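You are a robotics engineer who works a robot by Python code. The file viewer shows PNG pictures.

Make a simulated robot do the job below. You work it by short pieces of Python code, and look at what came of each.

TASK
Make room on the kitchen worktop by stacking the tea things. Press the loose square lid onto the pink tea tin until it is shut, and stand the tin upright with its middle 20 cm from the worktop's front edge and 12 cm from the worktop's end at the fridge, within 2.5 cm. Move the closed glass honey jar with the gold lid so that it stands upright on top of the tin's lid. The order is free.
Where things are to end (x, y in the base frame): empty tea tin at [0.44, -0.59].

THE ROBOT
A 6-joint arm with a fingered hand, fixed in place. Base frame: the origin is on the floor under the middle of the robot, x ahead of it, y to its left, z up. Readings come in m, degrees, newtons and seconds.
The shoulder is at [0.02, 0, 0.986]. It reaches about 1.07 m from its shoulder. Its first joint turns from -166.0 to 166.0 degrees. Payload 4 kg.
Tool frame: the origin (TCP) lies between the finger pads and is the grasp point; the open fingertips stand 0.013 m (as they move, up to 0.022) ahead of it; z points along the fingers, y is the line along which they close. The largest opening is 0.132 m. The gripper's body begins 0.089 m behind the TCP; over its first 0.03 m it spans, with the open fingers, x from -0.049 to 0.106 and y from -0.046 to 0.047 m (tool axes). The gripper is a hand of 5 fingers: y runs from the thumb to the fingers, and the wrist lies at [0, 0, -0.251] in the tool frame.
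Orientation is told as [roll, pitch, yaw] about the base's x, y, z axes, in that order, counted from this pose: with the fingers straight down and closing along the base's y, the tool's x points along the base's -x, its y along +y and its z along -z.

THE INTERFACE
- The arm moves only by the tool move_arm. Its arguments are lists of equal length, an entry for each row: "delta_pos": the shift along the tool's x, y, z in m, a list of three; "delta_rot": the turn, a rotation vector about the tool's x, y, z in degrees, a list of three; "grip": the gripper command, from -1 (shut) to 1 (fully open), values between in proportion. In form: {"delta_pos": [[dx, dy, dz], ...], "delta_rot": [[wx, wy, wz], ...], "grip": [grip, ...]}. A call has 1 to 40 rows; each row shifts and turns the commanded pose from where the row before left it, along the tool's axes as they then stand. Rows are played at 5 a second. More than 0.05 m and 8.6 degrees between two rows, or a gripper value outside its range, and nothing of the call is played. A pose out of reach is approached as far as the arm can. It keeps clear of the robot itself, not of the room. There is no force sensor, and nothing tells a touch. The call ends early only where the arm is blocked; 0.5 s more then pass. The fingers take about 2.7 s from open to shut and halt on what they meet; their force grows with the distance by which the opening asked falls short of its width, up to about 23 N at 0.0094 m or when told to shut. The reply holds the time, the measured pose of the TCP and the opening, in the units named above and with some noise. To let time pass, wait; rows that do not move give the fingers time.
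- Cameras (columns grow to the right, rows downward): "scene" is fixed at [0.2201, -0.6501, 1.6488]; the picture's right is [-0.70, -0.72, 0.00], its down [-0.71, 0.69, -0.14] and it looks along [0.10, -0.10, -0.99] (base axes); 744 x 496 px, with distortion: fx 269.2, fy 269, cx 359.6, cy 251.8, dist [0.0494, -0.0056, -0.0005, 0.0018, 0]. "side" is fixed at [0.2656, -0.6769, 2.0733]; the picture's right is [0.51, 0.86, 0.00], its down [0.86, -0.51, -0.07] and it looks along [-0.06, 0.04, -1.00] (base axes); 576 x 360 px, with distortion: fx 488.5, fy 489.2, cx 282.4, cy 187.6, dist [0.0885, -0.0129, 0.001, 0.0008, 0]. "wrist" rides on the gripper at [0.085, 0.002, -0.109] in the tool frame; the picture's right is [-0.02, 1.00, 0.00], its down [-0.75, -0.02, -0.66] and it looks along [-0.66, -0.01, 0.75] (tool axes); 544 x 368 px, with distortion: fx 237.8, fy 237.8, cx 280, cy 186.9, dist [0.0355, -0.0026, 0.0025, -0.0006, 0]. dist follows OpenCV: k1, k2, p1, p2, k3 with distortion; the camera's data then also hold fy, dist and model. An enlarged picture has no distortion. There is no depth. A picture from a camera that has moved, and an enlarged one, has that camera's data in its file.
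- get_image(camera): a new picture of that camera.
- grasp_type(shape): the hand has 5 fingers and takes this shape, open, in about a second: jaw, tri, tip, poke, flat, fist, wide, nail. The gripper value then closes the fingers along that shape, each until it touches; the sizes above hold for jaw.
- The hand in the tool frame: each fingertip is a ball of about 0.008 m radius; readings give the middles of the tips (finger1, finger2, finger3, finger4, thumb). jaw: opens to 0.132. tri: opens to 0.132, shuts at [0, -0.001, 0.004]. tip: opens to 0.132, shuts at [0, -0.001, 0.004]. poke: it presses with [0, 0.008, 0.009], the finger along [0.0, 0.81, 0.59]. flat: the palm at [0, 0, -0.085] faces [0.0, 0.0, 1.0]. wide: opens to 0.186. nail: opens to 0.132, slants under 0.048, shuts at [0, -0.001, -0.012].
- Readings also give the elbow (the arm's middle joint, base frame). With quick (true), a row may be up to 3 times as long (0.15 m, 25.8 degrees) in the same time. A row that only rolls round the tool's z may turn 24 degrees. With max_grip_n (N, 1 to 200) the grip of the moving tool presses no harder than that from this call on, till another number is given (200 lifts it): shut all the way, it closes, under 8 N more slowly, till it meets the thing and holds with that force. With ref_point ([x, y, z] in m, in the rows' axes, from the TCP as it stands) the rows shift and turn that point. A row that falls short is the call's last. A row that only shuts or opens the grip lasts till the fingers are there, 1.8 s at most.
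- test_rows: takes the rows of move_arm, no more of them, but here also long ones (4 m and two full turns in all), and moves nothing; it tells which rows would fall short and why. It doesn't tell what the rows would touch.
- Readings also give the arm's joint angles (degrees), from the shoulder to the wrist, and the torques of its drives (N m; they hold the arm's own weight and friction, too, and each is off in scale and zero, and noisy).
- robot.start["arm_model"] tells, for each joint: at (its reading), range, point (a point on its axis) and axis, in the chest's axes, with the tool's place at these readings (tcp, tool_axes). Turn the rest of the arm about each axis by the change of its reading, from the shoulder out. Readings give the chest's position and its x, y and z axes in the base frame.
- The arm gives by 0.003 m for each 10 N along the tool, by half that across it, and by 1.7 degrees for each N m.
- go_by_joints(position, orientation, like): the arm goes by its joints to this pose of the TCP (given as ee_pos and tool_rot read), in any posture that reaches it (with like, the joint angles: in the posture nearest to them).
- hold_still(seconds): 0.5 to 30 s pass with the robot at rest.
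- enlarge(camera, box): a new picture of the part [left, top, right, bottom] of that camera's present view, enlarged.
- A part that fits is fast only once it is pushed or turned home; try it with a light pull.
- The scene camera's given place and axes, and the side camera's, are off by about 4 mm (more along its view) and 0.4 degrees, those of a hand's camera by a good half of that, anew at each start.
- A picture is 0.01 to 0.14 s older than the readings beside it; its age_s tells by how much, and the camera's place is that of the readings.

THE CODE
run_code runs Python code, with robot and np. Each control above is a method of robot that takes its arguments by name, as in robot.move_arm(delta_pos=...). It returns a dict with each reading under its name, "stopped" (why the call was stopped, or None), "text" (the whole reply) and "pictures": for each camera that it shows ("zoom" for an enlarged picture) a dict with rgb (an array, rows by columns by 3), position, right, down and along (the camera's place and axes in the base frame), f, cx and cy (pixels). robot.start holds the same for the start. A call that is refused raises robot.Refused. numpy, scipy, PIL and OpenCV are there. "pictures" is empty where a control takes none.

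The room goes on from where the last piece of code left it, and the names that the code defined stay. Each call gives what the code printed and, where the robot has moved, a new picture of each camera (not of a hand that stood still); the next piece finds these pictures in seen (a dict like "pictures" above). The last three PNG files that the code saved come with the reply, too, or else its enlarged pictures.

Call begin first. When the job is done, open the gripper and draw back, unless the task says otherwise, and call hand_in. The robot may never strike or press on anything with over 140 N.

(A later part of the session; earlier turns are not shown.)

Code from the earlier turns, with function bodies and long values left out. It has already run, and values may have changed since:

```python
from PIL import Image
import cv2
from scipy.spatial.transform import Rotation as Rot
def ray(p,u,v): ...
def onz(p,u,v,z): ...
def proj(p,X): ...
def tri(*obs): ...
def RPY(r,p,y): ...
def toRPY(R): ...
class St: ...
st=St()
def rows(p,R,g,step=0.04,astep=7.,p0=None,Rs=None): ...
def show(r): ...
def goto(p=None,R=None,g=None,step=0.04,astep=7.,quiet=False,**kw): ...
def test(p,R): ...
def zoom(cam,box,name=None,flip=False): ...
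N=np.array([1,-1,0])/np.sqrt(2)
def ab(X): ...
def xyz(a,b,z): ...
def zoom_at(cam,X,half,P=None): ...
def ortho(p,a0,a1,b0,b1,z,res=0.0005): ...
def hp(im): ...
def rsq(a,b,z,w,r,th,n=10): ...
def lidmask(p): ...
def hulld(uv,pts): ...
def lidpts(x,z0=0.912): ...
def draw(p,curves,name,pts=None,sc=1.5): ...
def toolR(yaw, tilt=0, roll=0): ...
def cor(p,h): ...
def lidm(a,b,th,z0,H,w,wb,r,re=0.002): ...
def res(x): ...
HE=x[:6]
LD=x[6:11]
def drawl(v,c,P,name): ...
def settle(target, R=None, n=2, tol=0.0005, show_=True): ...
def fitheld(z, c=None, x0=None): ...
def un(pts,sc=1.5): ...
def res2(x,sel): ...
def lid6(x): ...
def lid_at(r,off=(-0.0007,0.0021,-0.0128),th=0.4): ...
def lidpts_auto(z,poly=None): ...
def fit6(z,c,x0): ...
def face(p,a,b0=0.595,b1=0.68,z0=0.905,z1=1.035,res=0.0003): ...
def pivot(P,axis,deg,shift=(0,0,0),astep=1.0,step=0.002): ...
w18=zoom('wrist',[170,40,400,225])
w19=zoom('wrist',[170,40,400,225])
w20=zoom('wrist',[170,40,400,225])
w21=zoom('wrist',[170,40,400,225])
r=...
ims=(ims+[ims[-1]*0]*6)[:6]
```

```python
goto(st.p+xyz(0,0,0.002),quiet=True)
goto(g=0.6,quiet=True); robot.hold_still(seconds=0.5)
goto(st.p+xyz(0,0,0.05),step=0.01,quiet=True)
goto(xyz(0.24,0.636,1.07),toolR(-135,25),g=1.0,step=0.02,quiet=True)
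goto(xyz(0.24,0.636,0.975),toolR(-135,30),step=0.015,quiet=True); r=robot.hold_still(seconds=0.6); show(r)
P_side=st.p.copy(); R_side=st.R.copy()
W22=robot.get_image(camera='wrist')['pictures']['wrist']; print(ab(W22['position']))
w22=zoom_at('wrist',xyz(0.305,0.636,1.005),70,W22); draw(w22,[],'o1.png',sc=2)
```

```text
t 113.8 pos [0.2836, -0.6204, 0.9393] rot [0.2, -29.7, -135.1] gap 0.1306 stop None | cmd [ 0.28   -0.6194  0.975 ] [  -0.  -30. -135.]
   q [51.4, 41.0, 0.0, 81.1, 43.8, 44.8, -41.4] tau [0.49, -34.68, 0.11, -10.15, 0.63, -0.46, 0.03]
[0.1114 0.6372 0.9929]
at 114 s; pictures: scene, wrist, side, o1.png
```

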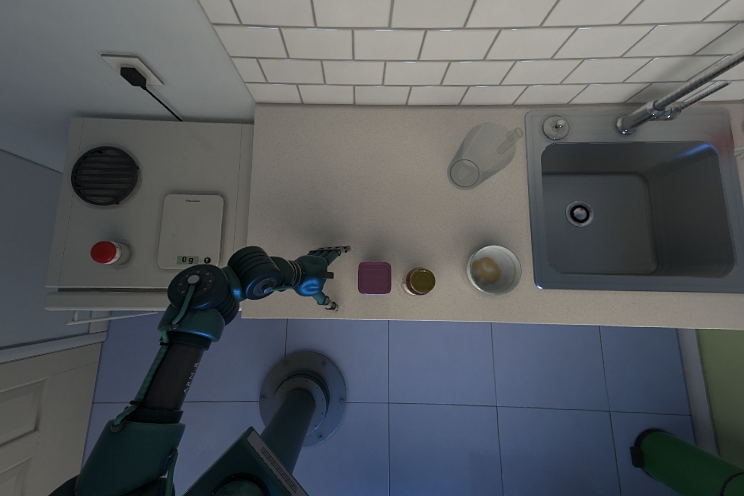

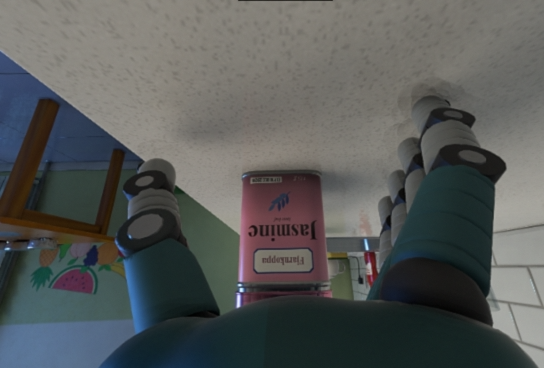

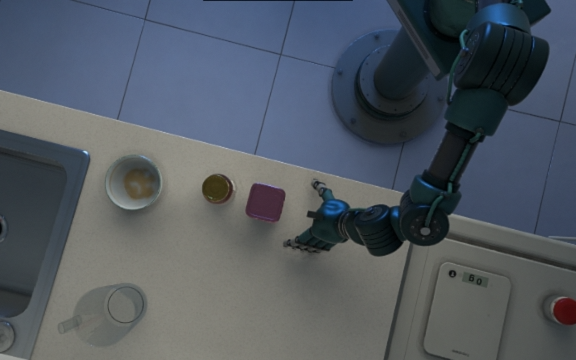

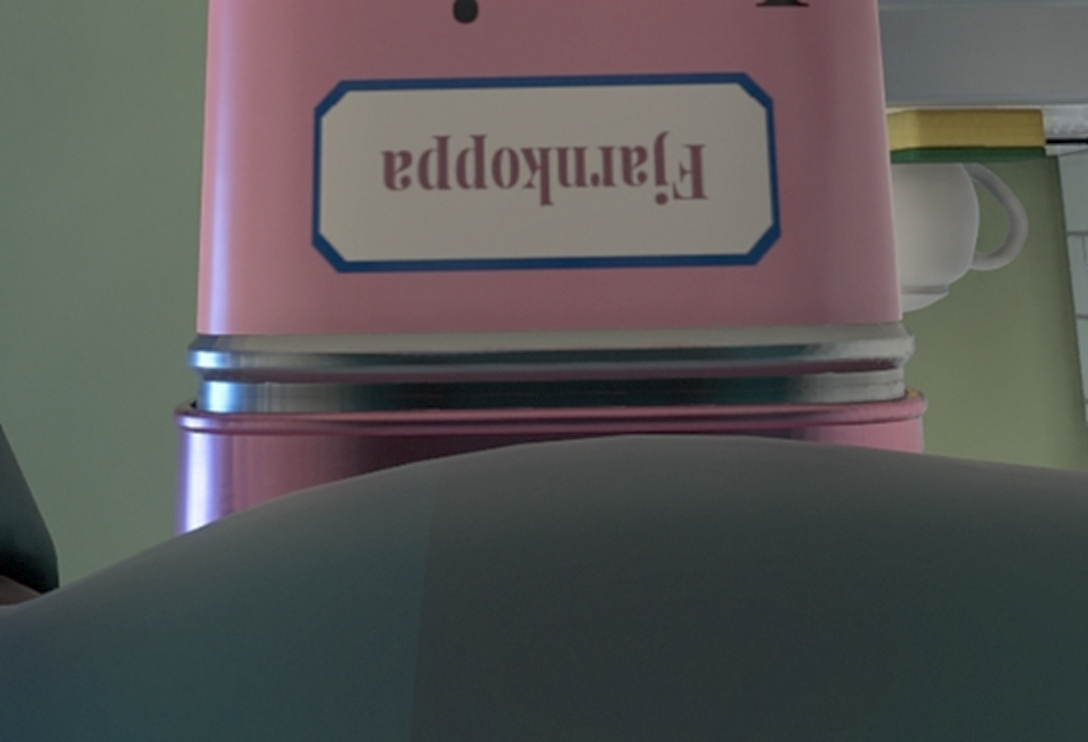

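```python
print(st.last['text'])
st.p=np.array(r['ee_pos']); 
r=goto(st.p+xyz(0,0,0.03),step=0.01); print(r['text'])
```

```text
t: 113.2
ee_pos: [0.2835, -0.6205, 0.939]
tool_rot: [0.2, -29.7, -135.2]
finger_gap: 0.1306
shape: jaw
fingertips: [[0.0346, 0.0735, 0.0046], [0.0112, 0.0739, 0.0047], [-0.0124, 0.0737, 0.0056], [-0.0346, 0.0736, 0.0044], [-0.0007, -0.0758, 0.0033]]
joint angles: [51.3, 41.1, 0.0, 81.1, 43.9, 44.8, -41.4]
joint torques: [0.41, -34.59, 0.29, -9.83, 0.55, -0.57, 0.07]
elbow: [0.2265, -0.2573, 1.2997]
joints allow a turn about the tool's z of: [210.0, -130.0]
chest position: [-0.0002, -0.0002, 0.9865]
chest axes: [[1.0, 0.0, 0.0], [0.0, 1.0, 0.0], [0.0, 0.0, 1.0]]
t 114.8 pos [0.2812, -0.6193, 0.9698] rot [0.2, -29.6, -135.1] gap 0.1306 stop None | cmd [ 0.2836 -0.6204  0.9693] [  -0.  -30. -135.]
   q [51.2, 39.7, 0.0, 78.6, 46.7, 47.6, -45.3] tau [0.33, -33.81, 0.26, -10.74, 0.65, -0.66, -0.06]
t: 114.8
ee_pos: [0.2812, -0.6193, 0.9698]
tool_rot: [0.2, -29.6, -135.1]
finger_gap: 0.1306
shape: jaw
fingertips: [[0.0346, 0.0735, 0.0046], [0.0112, 0.0739, 0.0047], [-0.0124, 0.0737, 0.0056], [-0.0346, 0.0736, 0.0044], [-0.0007, -0.0758, 0.0033]]
joint angles: [51.2, 39.7, 0.0, 78.6, 46.7, 47.6, -45.3]
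joint torques: [0.33, -33.81, 0.26, -10.74, 0.65, -0.66, -0.06]
elbow: [0.2223, -0.2543, 1.3094]
joints allow a turn about the tool's z of: [210.0, -120.0]
chest position: [-0.0002, -0.0002, 0.9865]
chest axes: [[1.0, 0.0, 0.0], [0.0, 1.0, 0.0], [0.0, 0.0, 1.0]]
at 115 s; pictures: scene, wrist, side
```

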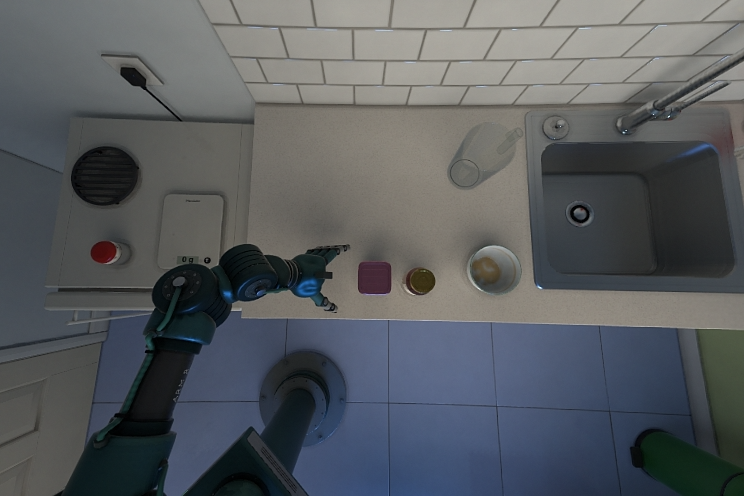

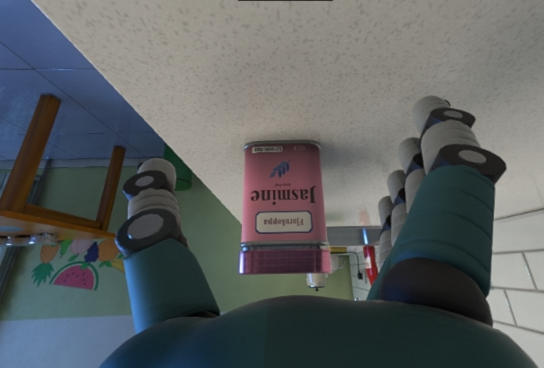

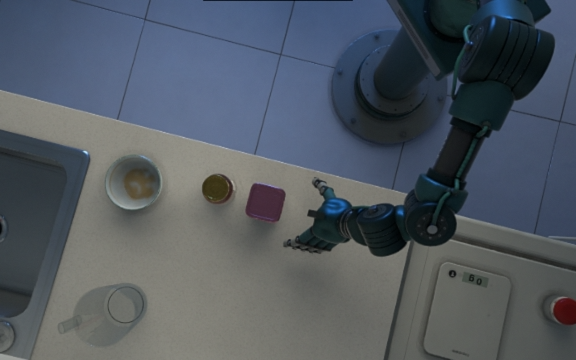

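```python
KN=('t:','ee_pos','tool_rot','finger_gap','shape','fingertips','joint angles','joint torques','elbow','chest','joints allow')
_goto=goto
def goto(p=None,R=None,g=None,tol=0.005,**kw):
    r=_goto(p,R,g,**kw)
    ex=[l for l in r['text'].split('\n') if not l.startswith(KN)]
    if ex: print('NOTE',ex)
    e=np.linalg.norm(np.array(r['ee_pos'])-st.p); ea=np.degrees(Rot.from_matrix(RPY(*r['tool_rot']).T@st.R).magnitude())
    if r['stopped'] or e>tol or ea>3:
        print('OFF',e,ea,ab(st.p),ab(r['ee_pos']),r['tool_rot'])
        st.p=np.array(r['ee_pos']); st.R=RPY(*r['tool_rot'])
        raise RuntimeError('move fell short')
    return r
P_side=st.p.copy()
w23=zoom('wrist',[213,190,353,285]); draw(w23,[],'o1.png',sc=2)
goto(xyz(0.20,0.636,1.07),step=0.02)
goto(xyz(0.20,0.636,1.08),toolR(-135),step=0.02,astep=5)
r=robot.grasp_type(shape='fist'); print(r['text'])
```

```text
t 116.5 pos [0.3056, -0.5897, 1.0703] rot [0.3, -29.6, -135.1] gap 0.1306 stop None | cmd [ 0.3083 -0.5911  1.07  ] [  -0.  -30. -135.]
   q [46.2, 38.0, 0.0, 65.0, 66.9, 57.5, -64.6] tau [-0.09, -33.0, 0.52, -10.74, 0.25, -0.52, 0.02]
t 118.4 pos [0.3055, -0.5885, 1.0805] rot [-0.2, -0.1, -134.8] gap 0.1307 stop None | cmd [ 0.3083 -0.5911  1.08  ] [   0.    0. -135.]
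   q [64.0, 35.3, 0.0, 61.4, 1.3, 83.4, -20.4] tau [0.27, -33.44, 0.46, -11.56, 0.17, -0.08, -0.14]
t: 120.0
ee_pos: [0.3056, -0.5886, 1.0804]
tool_rot: [-0.1, 0.0, -134.8]
finger_gap: 0.0
shape: fist
fingertips: [[0.0355, -0.0334, -0.1054], [0.0126, -0.0388, -0.0437], [-0.0121, -0.0399, -0.0437], [-0.0356, -0.0329, -0.1088], [0.0005, 0.0047, -0.0042]]
joint angles: [64.2, 35.3, 0.0, 61.5, -0.1, 83.3, -19.2]
joint torques: [0.75, -33.2, 0.87, -11.13, -0.1, 0.01, -0.02]
elbow: [0.1506, -0.2678, 1.3346]
chest position: [-0.0002, -0.0002, 0.9865]
chest axes: [[1.0, 0.0, 0.0], [0.0, 1.0, 0.0], [0.0, 0.0, 1.0]]
at 120 s; pictures: scene, wrist, side, o1.png
```

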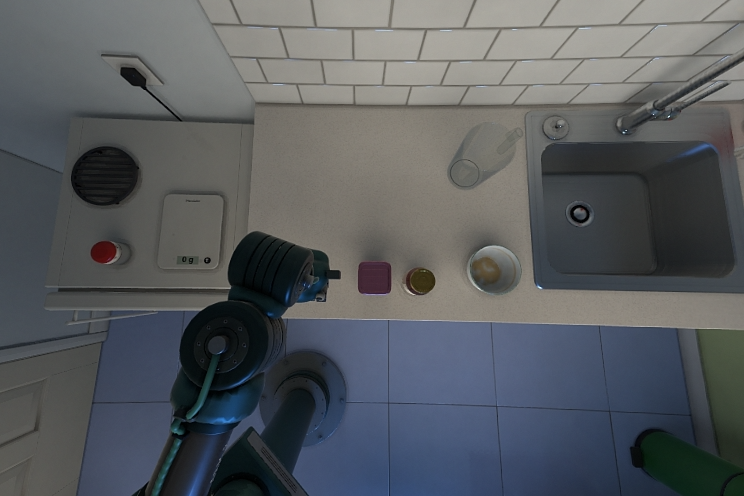

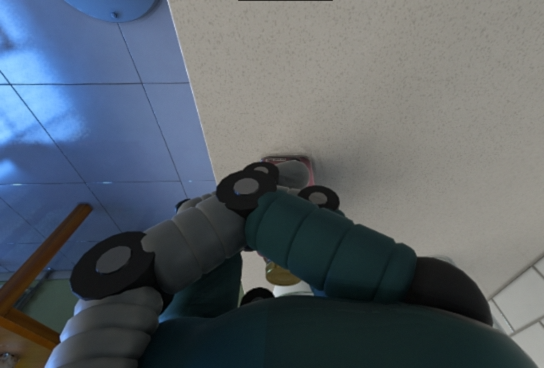

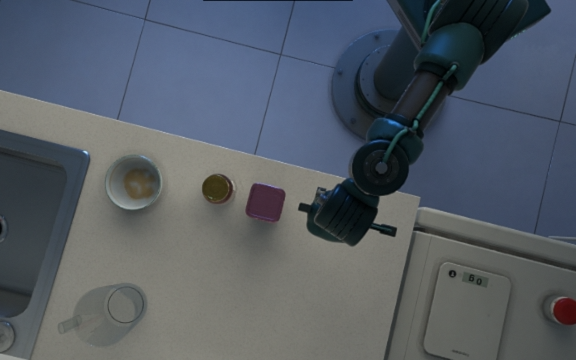

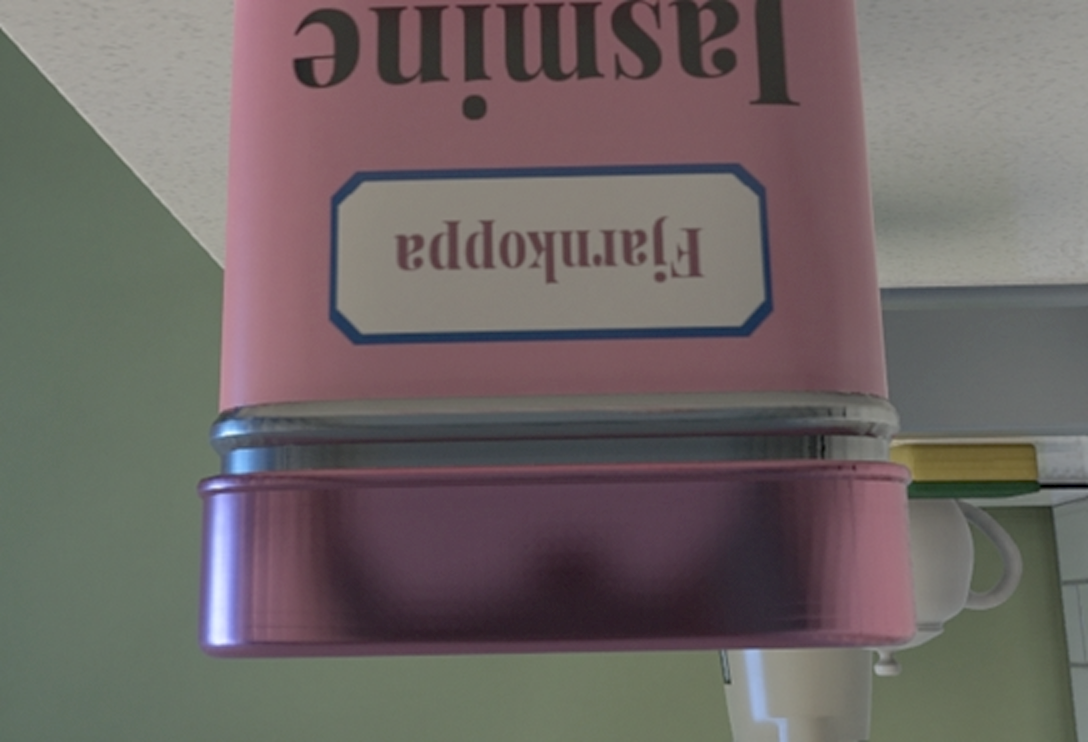

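```python
st.p=np.array(r['ee_pos'])
r=robot.grasp_type(shape='tri'); print(r['fingertips'],r['finger_gap'])
goto(xyz(0.32,0.637,1.085),g=1.0,step=0.02); r=robot.hold_still(seconds=0.6)
w24=zoom('wrist',[190,70,375,195])
M=lidm(0.341,0.637,0.3,1.008,*LD[1:]); draw(cor(w24,HE),[M[40:80],M[80:120],M[200:240]],'o1.png',sc=2)
```

```text
[[0.0347, 0.0845, 0.0011], [0.0116, -0.0396, -0.0286], [-0.0125, -0.0402, -0.0274], [-0.0346, 0.0794, 0.0045], [-0.0002, -0.0203, 0.0116]] 0.058
t 122.9 pos [0.2242, -0.6791, 1.0859] rot [-0.1, 0.0, -134.9] gap 0.058 stop None | cmd [ 0.2242 -0.6767  1.085 ] [   0.    0. -135.]
   q [73.2, 46.1, 0.0, 39.9, 0.2, 94.1, -28.5] tau [0.87, -37.67, 0.44, -11.01, 0.07, -0.05, -0.07]
at 124 s; pictures: scene, wrist, side, o1.png
```

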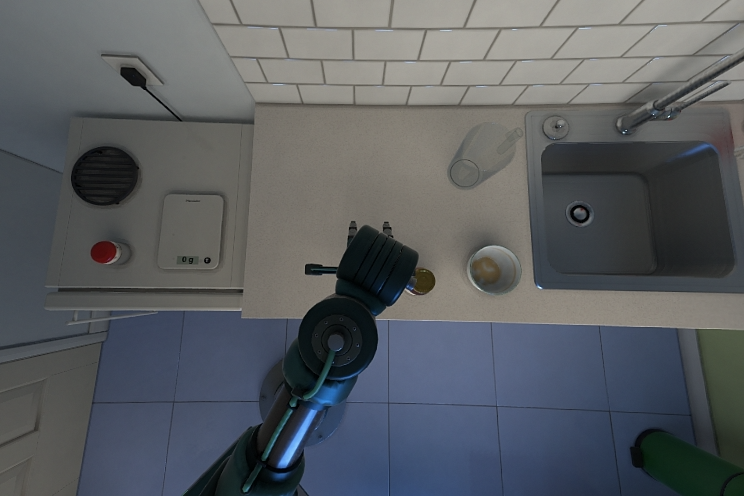

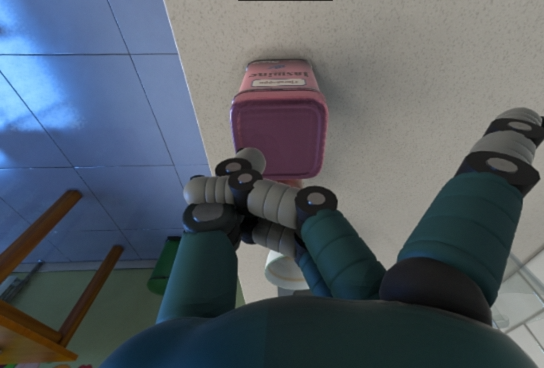

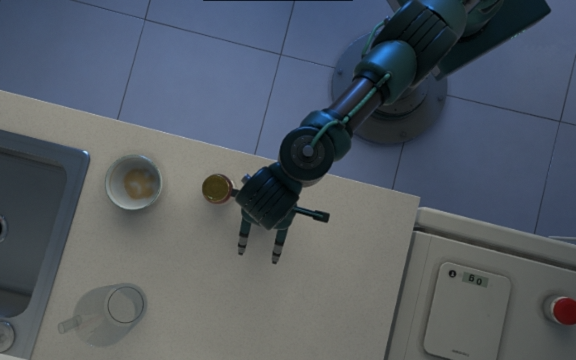

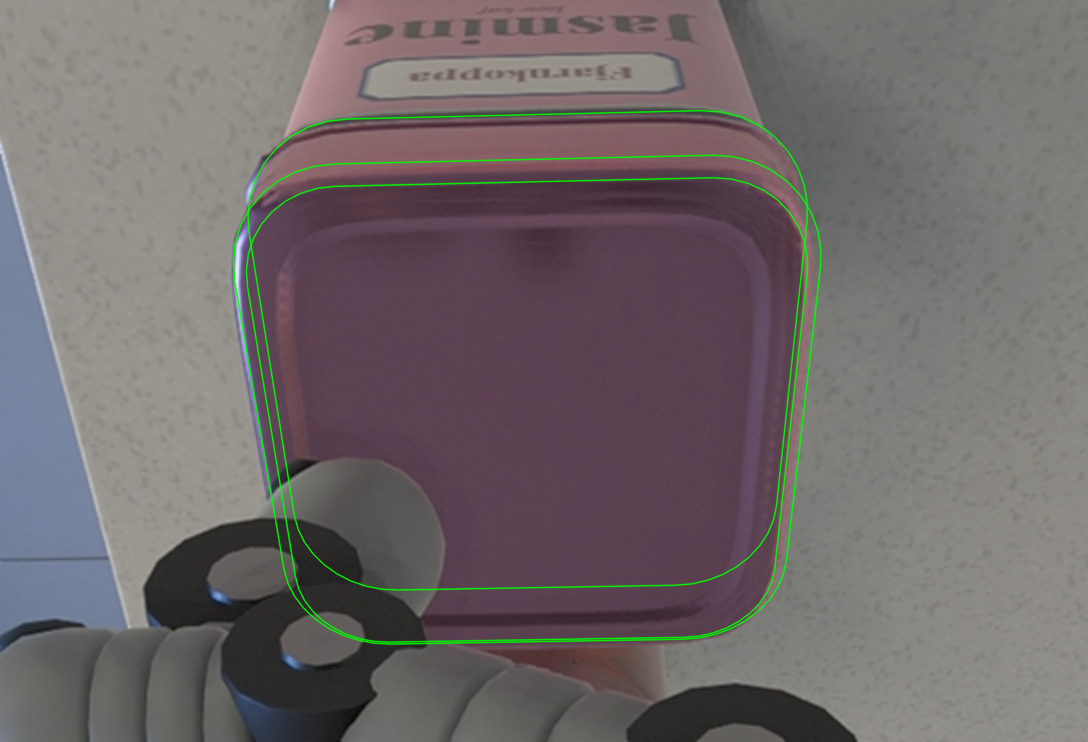

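```python
goto(xyz(0.20,0.66,1.10),step=0.02)
for s in ('fist','flat','jaw'):
    r=robot.grasp_type(shape=s); r=robot.hold_still(seconds=1.0); print(s,r['fingertips'],r['finger_gap'])
```

```text
t 127.6 pos [0.3237, -0.6082, 1.1002] rot [0.0, 0.0, -135.0] gap 0.058 stop None | cmd [ 0.3253 -0.6081  1.1   ] [   0.    0. -135.]
   q [63.2, 40.1, 0.0, 49.2, 2.1, 90.7, -20.3] tau [0.35, -34.11, 0.36, -11.84, 0.03, 0.09, 0.0]
fist [[0.0351, -0.0317, -0.1066], [0.0125, -0.0423, -0.0467], [-0.0116, -0.0424, -0.0479], [-0.0351, -0.0327, -0.1096], [-0.0008, 0.0032, -0.0055]] 0.0
flat [[0.0354, 0.0099, 0.0141], [0.0118, -0.0273, -0.0028], [-0.012, -0.0283, -0.0026], [-0.0354, 0.009, 0.0142], [0.0002, 0.0115, 0.0057]] 0.0
jaw [[0.0355, 0.0742, 0.0054], [0.012, -0.0277, -0.0052], [-0.0121, -0.0292, -0.0057], [-0.0345, 0.0742, 0.0056], [-0.0003, 0.0188, -0.0034]] 0.0209
at 134 s; pictures: scene, wrist, side
```

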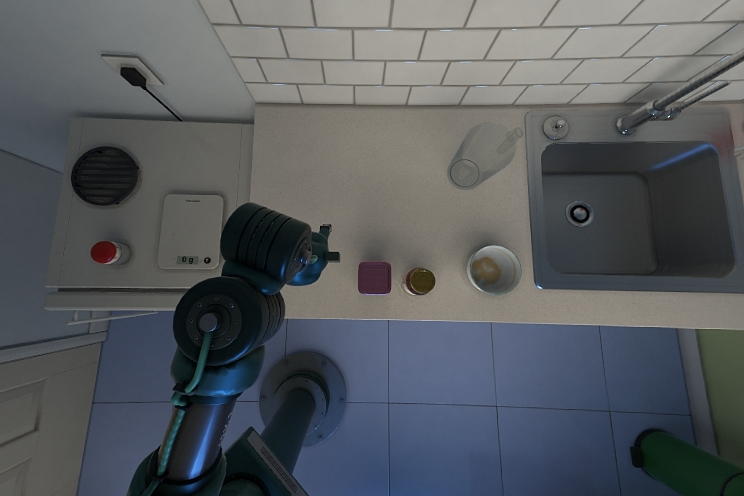

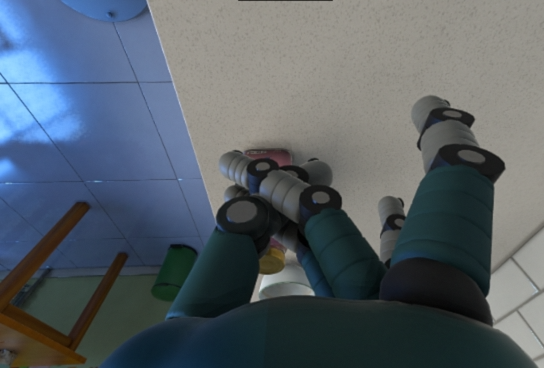

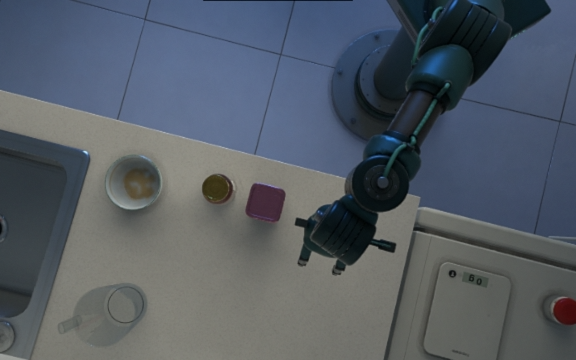

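```python
def tips(tag,r): print(tag,np.array(r['fingertips'])[:,1:].round(3).tolist(),r['finger_gap'])
r=goto(g=1.0,max_grip_n=200,quiet=True); r=robot.hold_still(seconds=1.0); tips('open200',r)
if r['finger_gap']<0.12:
    r=robot.grasp_type(shape='wide'); r=robot.hold_still(seconds=1.5); tips('wide',r)
zz=zoom('wrist',[160,110,400,275])
```

```text
open200 [[0.074, 0.005], [-0.028, -0.006], [-0.029, -0.006], [0.074, 0.006], [0.017, -0.0]] 0.0209
wide [[0.101, -0.012], [-0.027, -0.003], [-0.029, -0.004], [0.101, -0.011], [0.015, 0.0]] 0.0336
at 141 s; pictures: scene, wrist, side, 227_zoom.png
```

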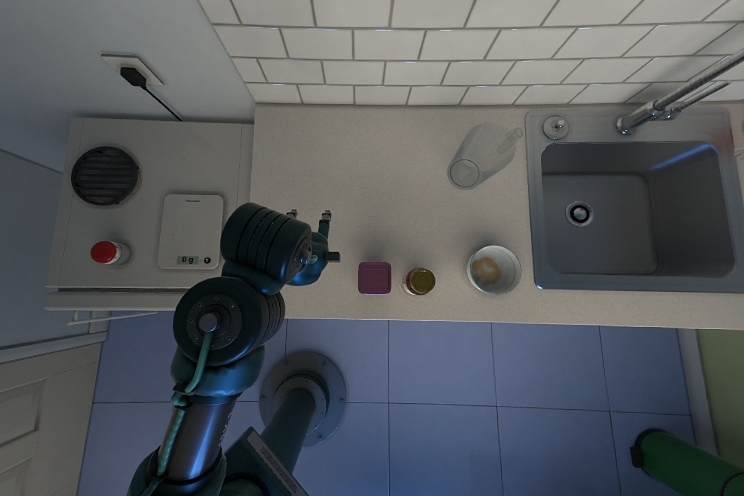

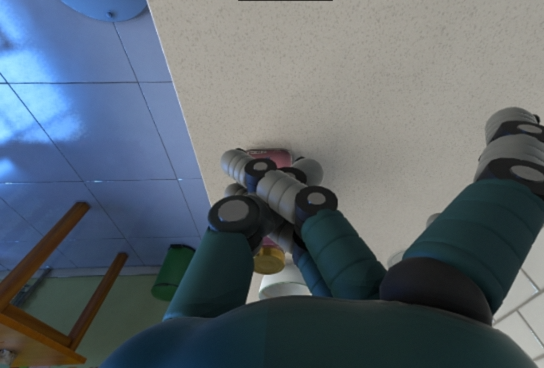

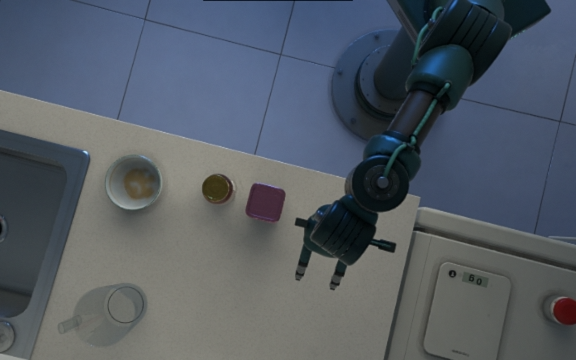

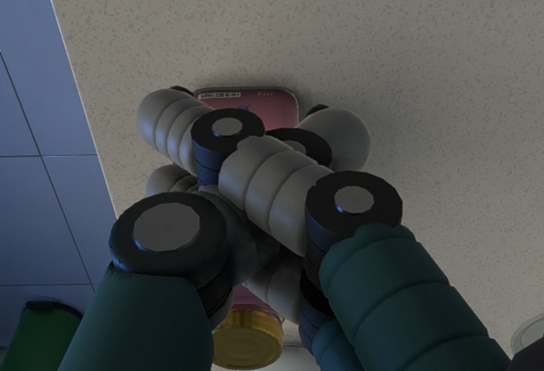

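```python
def free(r):
    t=np.array(r['fingertips']); return t[4,1]<-0.05 and t[1,1]>0.04 and t[2,1]>0.04
def shp(s,w=0.8):
    r=robot.grasp_type(shape=s); tips(s+'0',r); r=robot.hold_still(seconds=w); tips(s,r); return r
def grp(g):
    r=robot.move_arm(delta_pos=[[0,0,0]],delta_rot=[[0,0,0]],grip=[g]); r=robot.hold_still(seconds=1.2); tips('g%.1f'%g,r); return r
for act in ('jaw',-1,1,'poke','jaw','fist','wide','tip','nail'):
    r=shp(act) if isinstance(act,str) else grp(act)
    if free(r): print('FREE'); break
```

```text
jaw0 [[0.076, 0.006], [-0.028, -0.006], [-0.031, -0.006], [0.075, 0.005], [0.016, -0.0]] 0.021
jaw [[0.074, 0.005], [-0.028, -0.006], [-0.031, -0.006], [0.074, 0.004], [0.019, -0.003]] 0.021
g-1.0 [[0.016, 0.005], [-0.03, -0.013], [-0.031, -0.012], [0.011, 0.006], [0.022, -0.009]] 0.0
g1.0 [[0.074, 0.006], [-0.024, -0.005], [-0.025, -0.004], [0.074, 0.005], [0.02, -0.003]] 0.0211
poke0 [[0.009, -0.03], [-0.013, -0.036], [-0.014, -0.037], [0.008, -0.029], [0.041, -0.021]] 0.0
poke [[0.011, -0.033], [-0.012, -0.037], [-0.012, -0.037], [0.011, -0.033], [0.041, -0.022]] 0.0
jaw0 [[0.073, 0.005], [-0.022, -0.005], [-0.02, -0.001], [0.072, 0.006], [0.024, -0.006]] 0.0202
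jaw [[0.074, 0.005], [-0.022, -0.004], [-0.022, -0.004], [0.074, 0.005], [0.024, -0.006]] 0.0211
fist0 [[-0.032, -0.104], [-0.034, -0.044], [-0.034, -0.044], [-0.034, -0.108], [0.03, -0.021]] 0.0
fist [[-0.032, -0.106], [-0.034, -0.044], [-0.034, -0.044], [-0.033, -0.108], [0.031, -0.025]] 0.0
wide0 [[0.084, -0.0], [-0.027, -0.006], [-0.027, -0.006], [0.082, 0.002], [0.024, -0.008]] 0.0224
wide [[0.102, -0.013], [-0.024, -0.004], [-0.025, -0.003], [0.102, -0.012], [0.022, -0.008]] 0.0345
tip0 [[0.101, -0.012], [-0.027, -0.005], [-0.026, -0.007], [0.103, -0.012], [0.022, -0.006]] 0.0
tip [[0.102, -0.011], [-0.027, -0.007], [-0.026, -0.005], [0.102, -0.013], [0.021, -0.003]] 0.0
nail0 [[0.102, -0.011], [-0.026, -0.005], [-0.026, -0.005], [0.102, -0.013], [0.022, -0.005]] 0.057
nail [[0.102, -0.011], [-0.026, -0.005], [-0.026, -0.005], [0.102, -0.013], [0.022, -0.005]] 0.0578
at 168 s; pictures: scene, wrist, side
```

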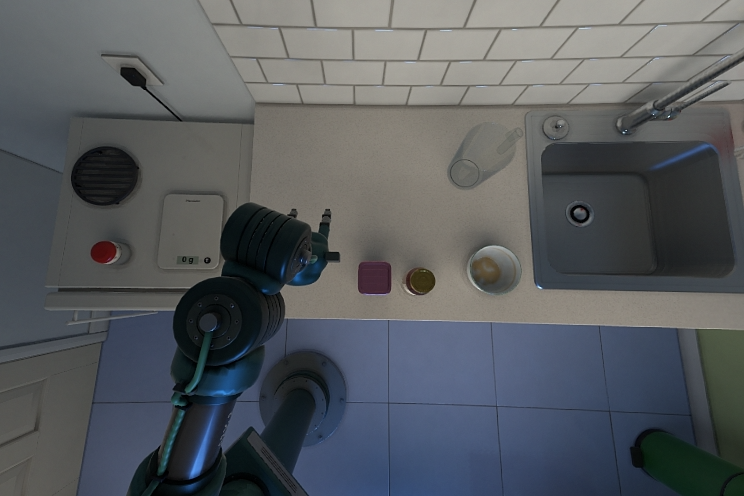

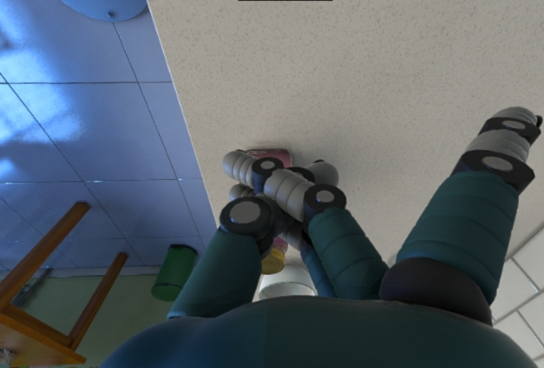

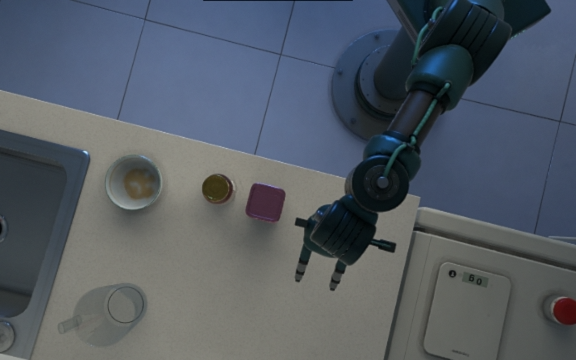

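```python
import time
r=shp('wide')
for i in range(3):
    r=robot.hold_still(seconds=10); print(r['fingertips'])
zz=zoom('wrist',[170,120,380,262]); draw(zz,[],'o1.png',sc=2)
```

```text
wide0 [[0.099, -0.009], [-0.024, -0.002], [-0.025, -0.003], [0.103, -0.013], [0.023, -0.007]] 0.0345
wide [[0.096, -0.007], [-0.025, -0.003], [-0.024, -0.002], [0.103, -0.013], [0.021, -0.005]] 0.0345
[[0.0354, 0.0936, -0.0058], [0.0114, -0.0249, -0.0032], [-0.0119, -0.0252, -0.0013], [-0.0348, 0.103, -0.0128], [-0.0007, 0.0203, -0.0049]]
[[0.0354, 0.0936, -0.0058], [0.0124, -0.0248, -0.0025], [-0.0124, -0.0213, -0.0004], [-0.0348, 0.103, -0.0128], [-0.0007, 0.0203, -0.0049]]
[[0.0354, 0.0936, -0.0058], [0.0125, -0.0259, -0.003], [-0.012, -0.0255, -0.0021], [-0.0348, 0.103, -0.0128], [-0.0003, 0.0167, -0.0032]]
at 203 s; pictures: scene, wrist, side, o1.png
```

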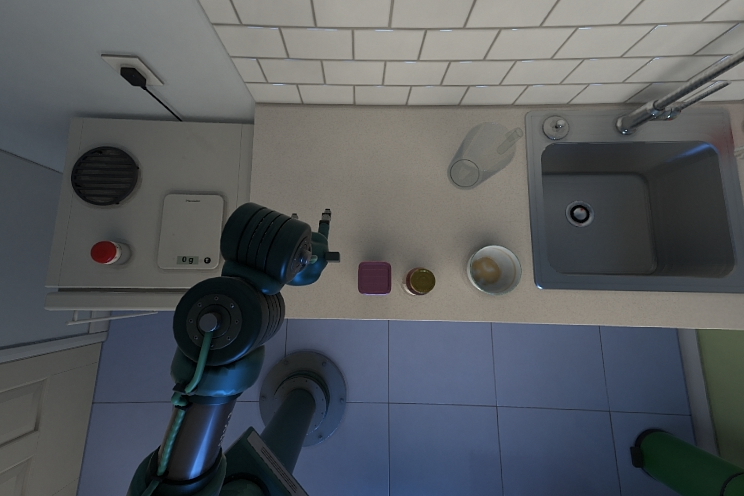

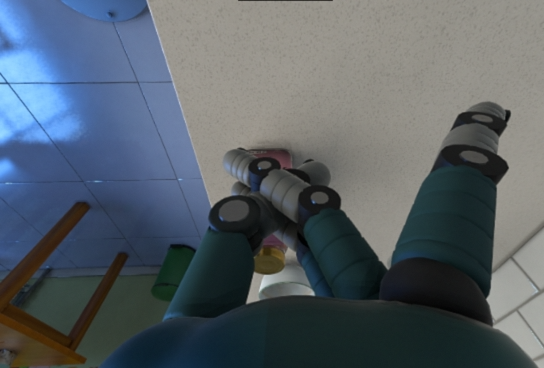

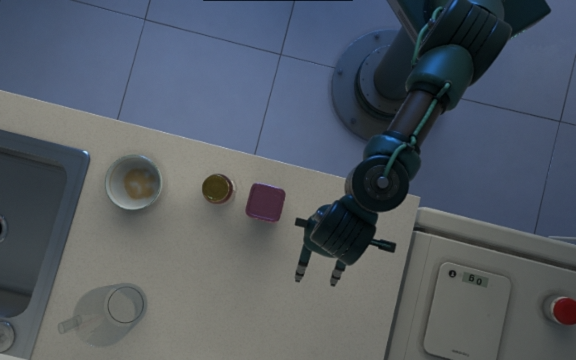

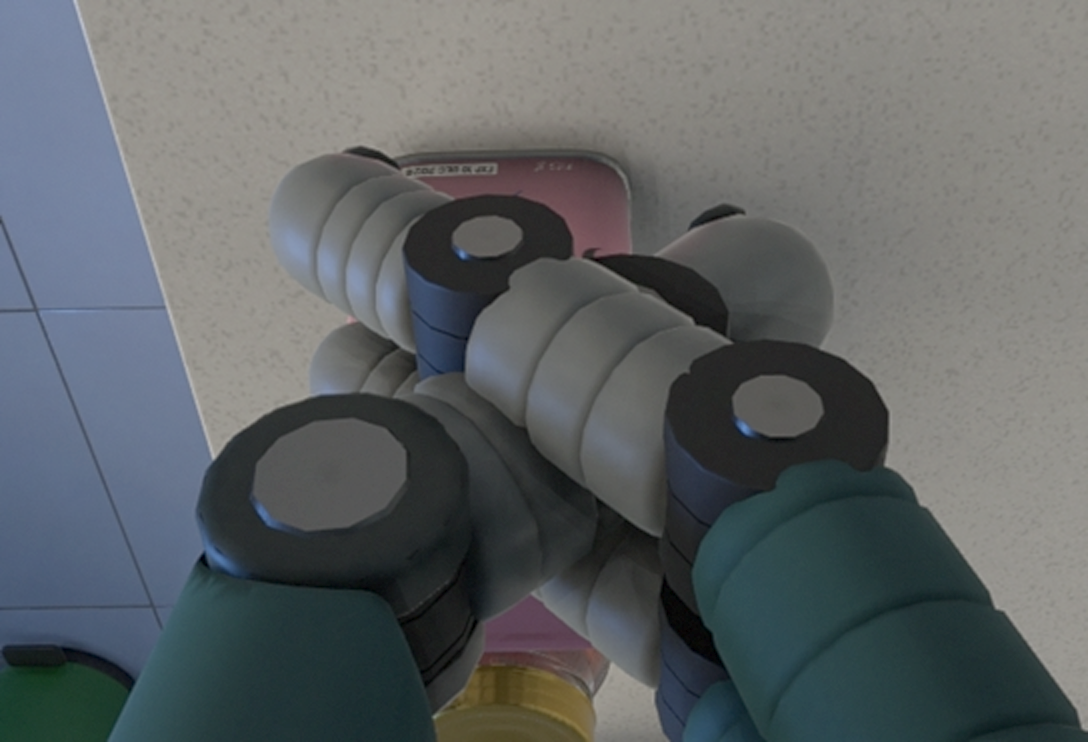

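```python
def state(r):
    t=np.array(r['fingertips']); return (t[[1,2,4],1:]*1000).round().astype(int).ravel().tolist()
def act(a):
    if isinstance(a,str): r=robot.grasp_type(shape=a)
    else: r=robot.move_arm(delta_pos=[[0,0,0]],delta_rot=[[0,0,0]],grip=[a])
    return r
t0=time.time(); done=False
for cyc in (['flat','wide'],['poke','wide'],['fist','tri'],['flat','poke'],['fist','poke'],['fist','flat']):
    for k in range(3):
        out=[]
        for a in cyc:
            r=act(a); out.append((a,state(r)))
            if free(r): done=True;break
        print(out)
        if done:break
    if done:break
    r=act('jaw'); s=state(r); print('   jaw',s,s[4]-(s[0]+s[2])/2)
    if free(r): done=True;break
print(done,time.time()-t0)
```

```text
[('flat', [-19, 4, -20, 1, 23, -1]), ('wide', [-22, -1, -21, 0, 24, -5])]
[('flat', [-20, 3, -19, 2, 21, 1]), ('wide', [-23, -1, -21, -1, 17, 0])]
[('flat', [-18, 3, -18, 4, 22, 0]), ('wide', [-21, 0, -21, 0, 21, -4])]
   jaw [-24, -3, -25, -3, 16, -2] 40.5
[('poke', [-14, -34, -13, -35, 40, -18]), ('wide', [-21, -1, -20, 0, 24, -7])]
[('poke', [-13, -34, -13, -34, 40, -18]), ('wide', [-20, 0, -20, -1, 24, -8])]
[('poke', [-12, -36, -13, -35, 39, -17]), ('wide', [-20, -2, -21, -2, 25, -8])]
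   jaw [-24, -4, -24, -4, 21, -5] 45.0
[('fist', [-34, -44, -34, -45, 30, -21]), ('tri', [-28, -8, -26, -6, 21, -5])]
[('fist', [-35, -48, -35, -48, 34, -23]), ('tri', [-28, -8, -27, -6, 24, -6])]
[('fist', [-32, -57, -31, -55, 37, -26]), ('tri', [-31, -10, -30, -7, 26, -8])]
   jaw [-30, -8, -30, -7, 26, -6] 56.0
[('flat', [-22, 2, -23, 2, 29, -6]), ('poke', [-20, -49, -20, -50, 43, -24])]
[('flat', [-22, 0, -22, 0, 30, -5]), ('poke', [-20, -50, -20, -49, 43, -24])]
[('flat', [-23, 0, -22, 0, 33, -7]), ('poke', [-20, -49, -20, -48, 43, -24])]
   jaw [-26, -6, -26, -6, 33, -12] 59.0
[('fist', [-32, -61, -32, -61, 41, -30]), ('poke', [-21, -52, -21, -52, 44, -27])]
[('fist', [-34, -66, -32, -65, 42, -30]), ('poke', [-22, -55, -22, -55, 45, -25])]
[('fist', [-34, -68, -34, -68, 43, -31]), ('poke', [-24, -56, -23, -56, 45, -25])]
   jaw [-24, -3, -25, -2, 37, -14] 61.5
[('fist', [-35, -70, -35, -70, 42, -32]), ('flat', [-21, 3, -19, 4, 38, -11])]
[('fist', [-39, -80, -39, -80, 31, -21]), ('flat', [-59, -37, -59, -38, 16, 2])]
[('fist', [-39, -85, -39, -85, 31, -20]), ('flat', [-59, -38, -58, -38, 20, 1])]
   jaw [-59, -42, -60, -44, -3, 11] 56.5
False 34.33682370185852
at 253 s; pictures: scene, wrist, side
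```

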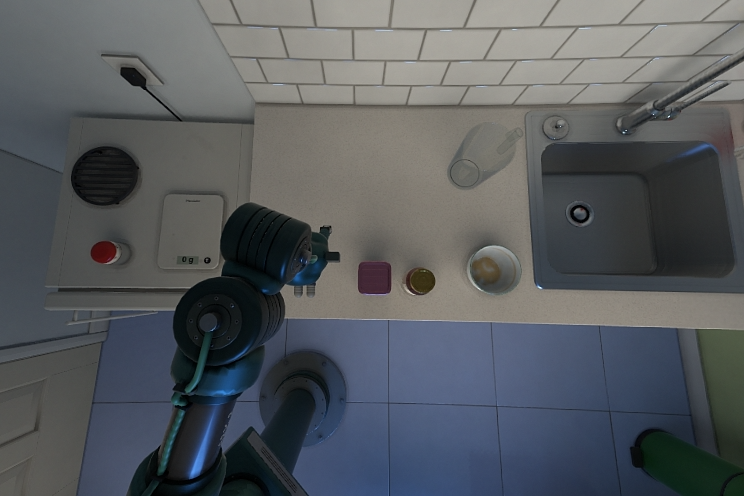

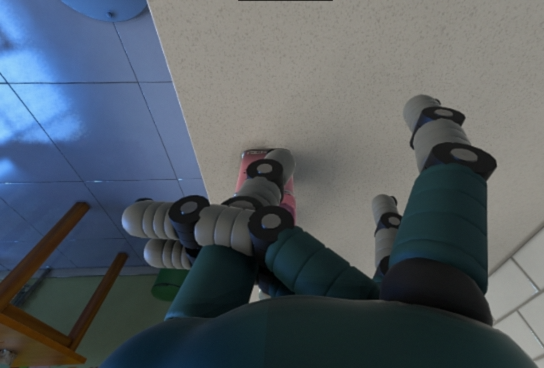

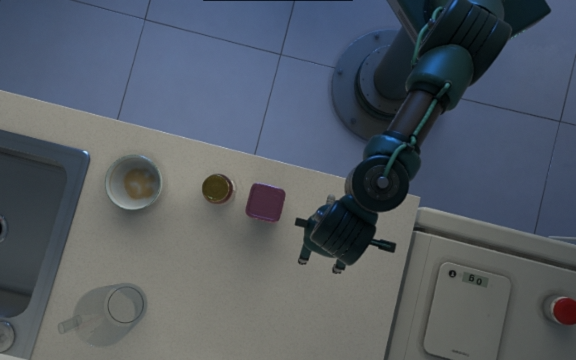

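```python
def cyc(seq,n,every=2):
    for k in range(n):
        out=[]
        for a in seq:
            if isinstance(a,tuple): r=robot.hold_still(seconds=a[0])
            else: r=act(a)
            out.append((a,state(r)))
            if free(r): print('FREE',out); return True
        if k%every==0 or k==n-1: print(k,out)
    return False
done=cyc(['wide',(5,)],1) or cyc([(5,)],4,1) or cyc(['flat','wide'],14)
```

```text
0 [('wide', [-60, -41, -60, -41, -10, 11]), ((5,), [-61, -42, -61, -42, -17, 12])]
0 [((5,), [-60, -41, -61, -42, -18, 12])]
1 [((5,), [-63, -44, -63, -43, -20, 13])]
2 [((5,), [-62, -44, -63, -43, -20, 13])]
3 [((5,), [-62, -44, -62, -44, -22, 13])]
0 [('flat', [-59, -37, -59, -38, 1, 9]), ('wide', [-62, -44, -61, -44, -19, 13])]
2 [('flat', [-59, -37, -59, -39, -4, 11]), ('wide', [-63, -48, -63, -47, -28, 14])]
4 [('flat', [-59, -38, -59, -38, -10, 12]), ('wide', [-63, -49, -64, -48, -32, 14])]
6 [('flat', [-58, -37, -58, -36, -3, 11]), ('wide', [-64, -49, -65, -48, -32, 13])]
8 [('flat', [-58, -36, -59, -37, -6, 11]), ('wide', [-62, -46, -63, -47, -35, 14])]
10 [('flat', [-58, -36, -58, -36, -7, 13]), ('wide', [-63, -46, -63, -45, -30, 14])]
12 [('flat', [-57, -34, -57, -34, -2, 10]), ('wide', [-62, -45, -62, -44, -30, 14])]
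13 [('flat', [-54, -30, -54, -32, 0, 10]), ('wide', [-59, -38, -60, -39, -22, 13])]
at 307 s; pictures: scene, wrist, side
```

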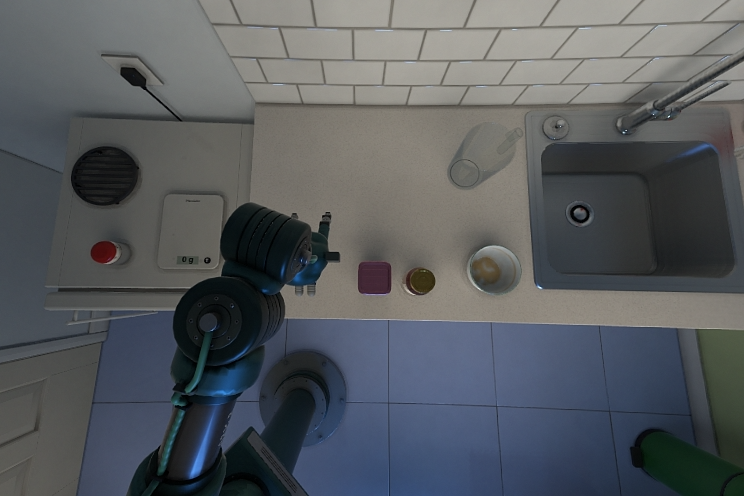

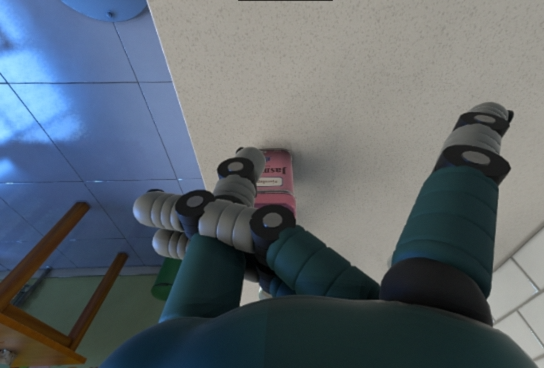

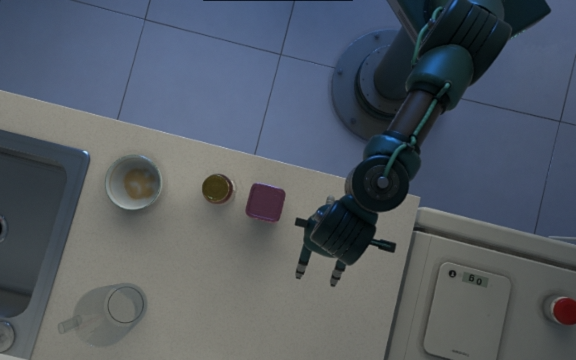

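```python
done=cyc(['flat','wide',(1.5,)],30,3)
```

```text
0 [('flat', [-44, -16, -43, -18, 2, 9]), ('wide', [-45, -19, -45, -19, 3, 7]), ((1.5,), [-48, -22, -47, -20, 1, 7])]
3 [('flat', [-32, -6, -34, -8, 12, 5]), ('wide', [-33, -8, -34, -10, 9, 4]), ((1.5,), [-36, -10, -36, -10, 17, -2])]
6 [('flat', [-26, -1, -26, -1, 13, 5]), ('wide', [-25, -2, -27, -4, 19, -4]), ((1.5,), [-26, -3, -27, -2, 14, 0])]
9 [('flat', [-15, 5, -17, 5, 19, 2]), ('wide', [-22, 1, -23, -1, 17, 0]), ((1.5,), [-25, -2, -24, -2, 16, -1])]
12 [('flat', [-16, 5, -16, 5, 23, 0]), ('wide', [-12, 8, -19, 1, 23, -4]), ((1.5,), [-18, 5, -23, -1, 17, -2])]
15 [('flat', [-13, 6, -12, 8, 21, 0]), ('wide', [-18, 3, -18, 2, 22, -3]), ((1.5,), [-23, -1, -23, 0, 16, -2])]
18 [('flat', [-17, 4, -15, 5, 22, 1]), ('wide', [-21, 0, -20, 1, 21, -2]), ((1.5,), [-23, -1, -22, -1, 16, -3])]
21 [('flat', [-14, 5, -14, 6, 22, -1]), ('wide', [-18, 1, -17, 3, 21, -3]), ((1.5,), [-22, -1, -22, 0, 17, -1])]
24 [('flat', [-13, 7, -16, 4, 21, 1]), ('wide', [-20, 2, -21, 0, 18, 0]), ((1.5,), [-23, -1, -24, -2, 16, -2])]
27 [('flat', [-13, 7, -14, 5, 23, 0]), ('wide', [-17, 3, -18, 3, 22, -2]), ((1.5,), [-22, -1, -23, -1, 16, -2])]
29 [('flat', [-16, 4, -15, 6, 21, 1]), ('wide', [-19, 0, -18, 1, 22, -3]), ((1.5,), [-24, -1, -24, -2, 17, -2])]
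at 413 s; pictures: scene, wrist, side
```

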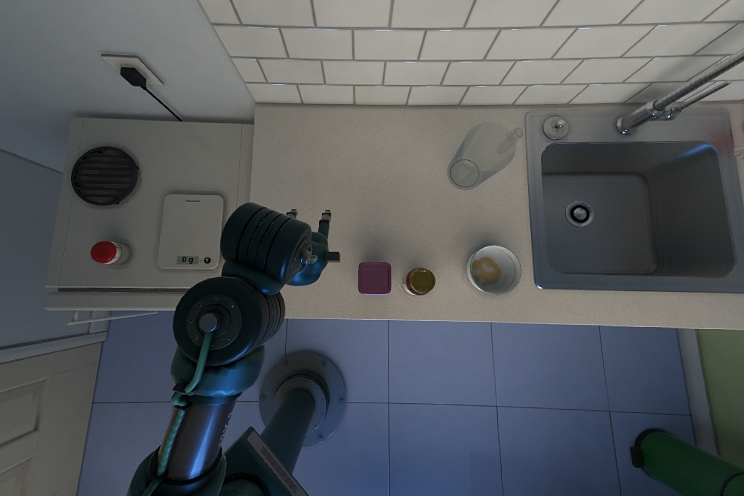

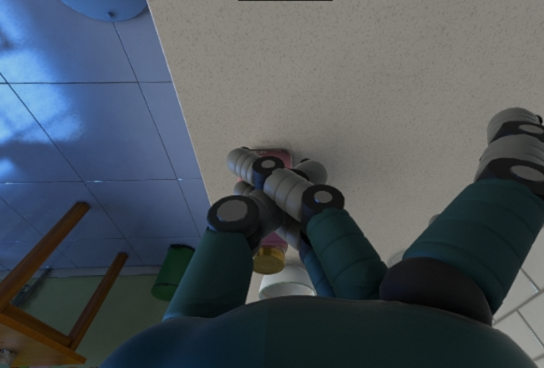

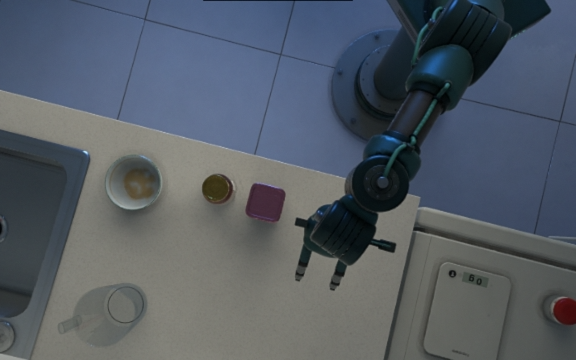

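```python
def snap(tag):
    z=zoom('wrist',[150,110,390,272]); im=(255*(z['rgb']/255.)**0.7).astype(np.uint8).copy(); cv2.putText(im,tag,(5,25),0,0.8,(255,255,0),2); return im
ims=[]
done=cyc(['poke',(5,),(5,),(10,)],1); ims.append(snap('poke'))
done=done or cyc(['flat',(5,),(5,),(10,)],1); ims.append(snap('flat'))
done=done or cyc(['tip',-1,(5,),(5,),(10,)],1); ims.append(snap('tip shut')); print(robot.hold_still(seconds=0.5)['fingertips'])
done=done or cyc(['nail',-1,(5,),(5,),(10,)],1); ims.append(snap('nail shut')); print(robot.hold_still(seconds=0.5)['fingertips'])
Image.fromarray(np.vstack([np.hstack(ims[:2]),np.hstack(ims[2:])])).save('o1.png')
```

```text
0 [('poke', [-12, -34, -13, -34, 39, -17]), ((5,), [-12, -34, -13, -34, 40, -18]), ((5,), [-12, -34, -13, -34, 40, -18]), ((10,), [-11, -35, -12, -34, 40, -18])]
0 [('flat', [-16, 4, -16, 3, 24, -1]), ((5,), [-16, 6, -15, 5, 23, 0]), ((5,), [-15, 5, -15, 5, 23, -2]), ((10,), [-15, 5, -15, 5, 23, -2])]
0 [('tip', [-21, 0, -20, 0, 20, -1]), (-1, [-27, -11, -26, -11, 25, -12]), ((5,), [-27, -11, -26, -11, 25, -12]), ((5,), [-27, -11, -26, -11, 25, -12]), ((10,), [-27, -11, -26, -11, 25, -12])]
[[0.0348, 0.1035, -0.0119], [0.0118, -0.0269, -0.0108], [-0.0121, -0.0265, -0.0107], [-0.0353, 0.1023, -0.0114], [-0.0001, 0.0254, -0.0123]]
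0 [('nail', [-22, -3, -22, -3, 22, -6]), (-1, [-26, -25, -26, -26, 25, -31]), ((5,), [-26, -25, -26, -26, 25, -31]), ((5,), [-26, -25, -26, -26, 25, -31]), ((10,), [-26, -25, -26, -26, 25, -31])]
[[0.0348, 0.1035, -0.0119], [0.0116, -0.0255, -0.0254], [-0.0123, -0.026, -0.0257], [-0.0353, 0.1023, -0.0114], [-0.0001, 0.0249, -0.0309]]
at 512 s; pictures: scene, wrist, side, o1.png
```

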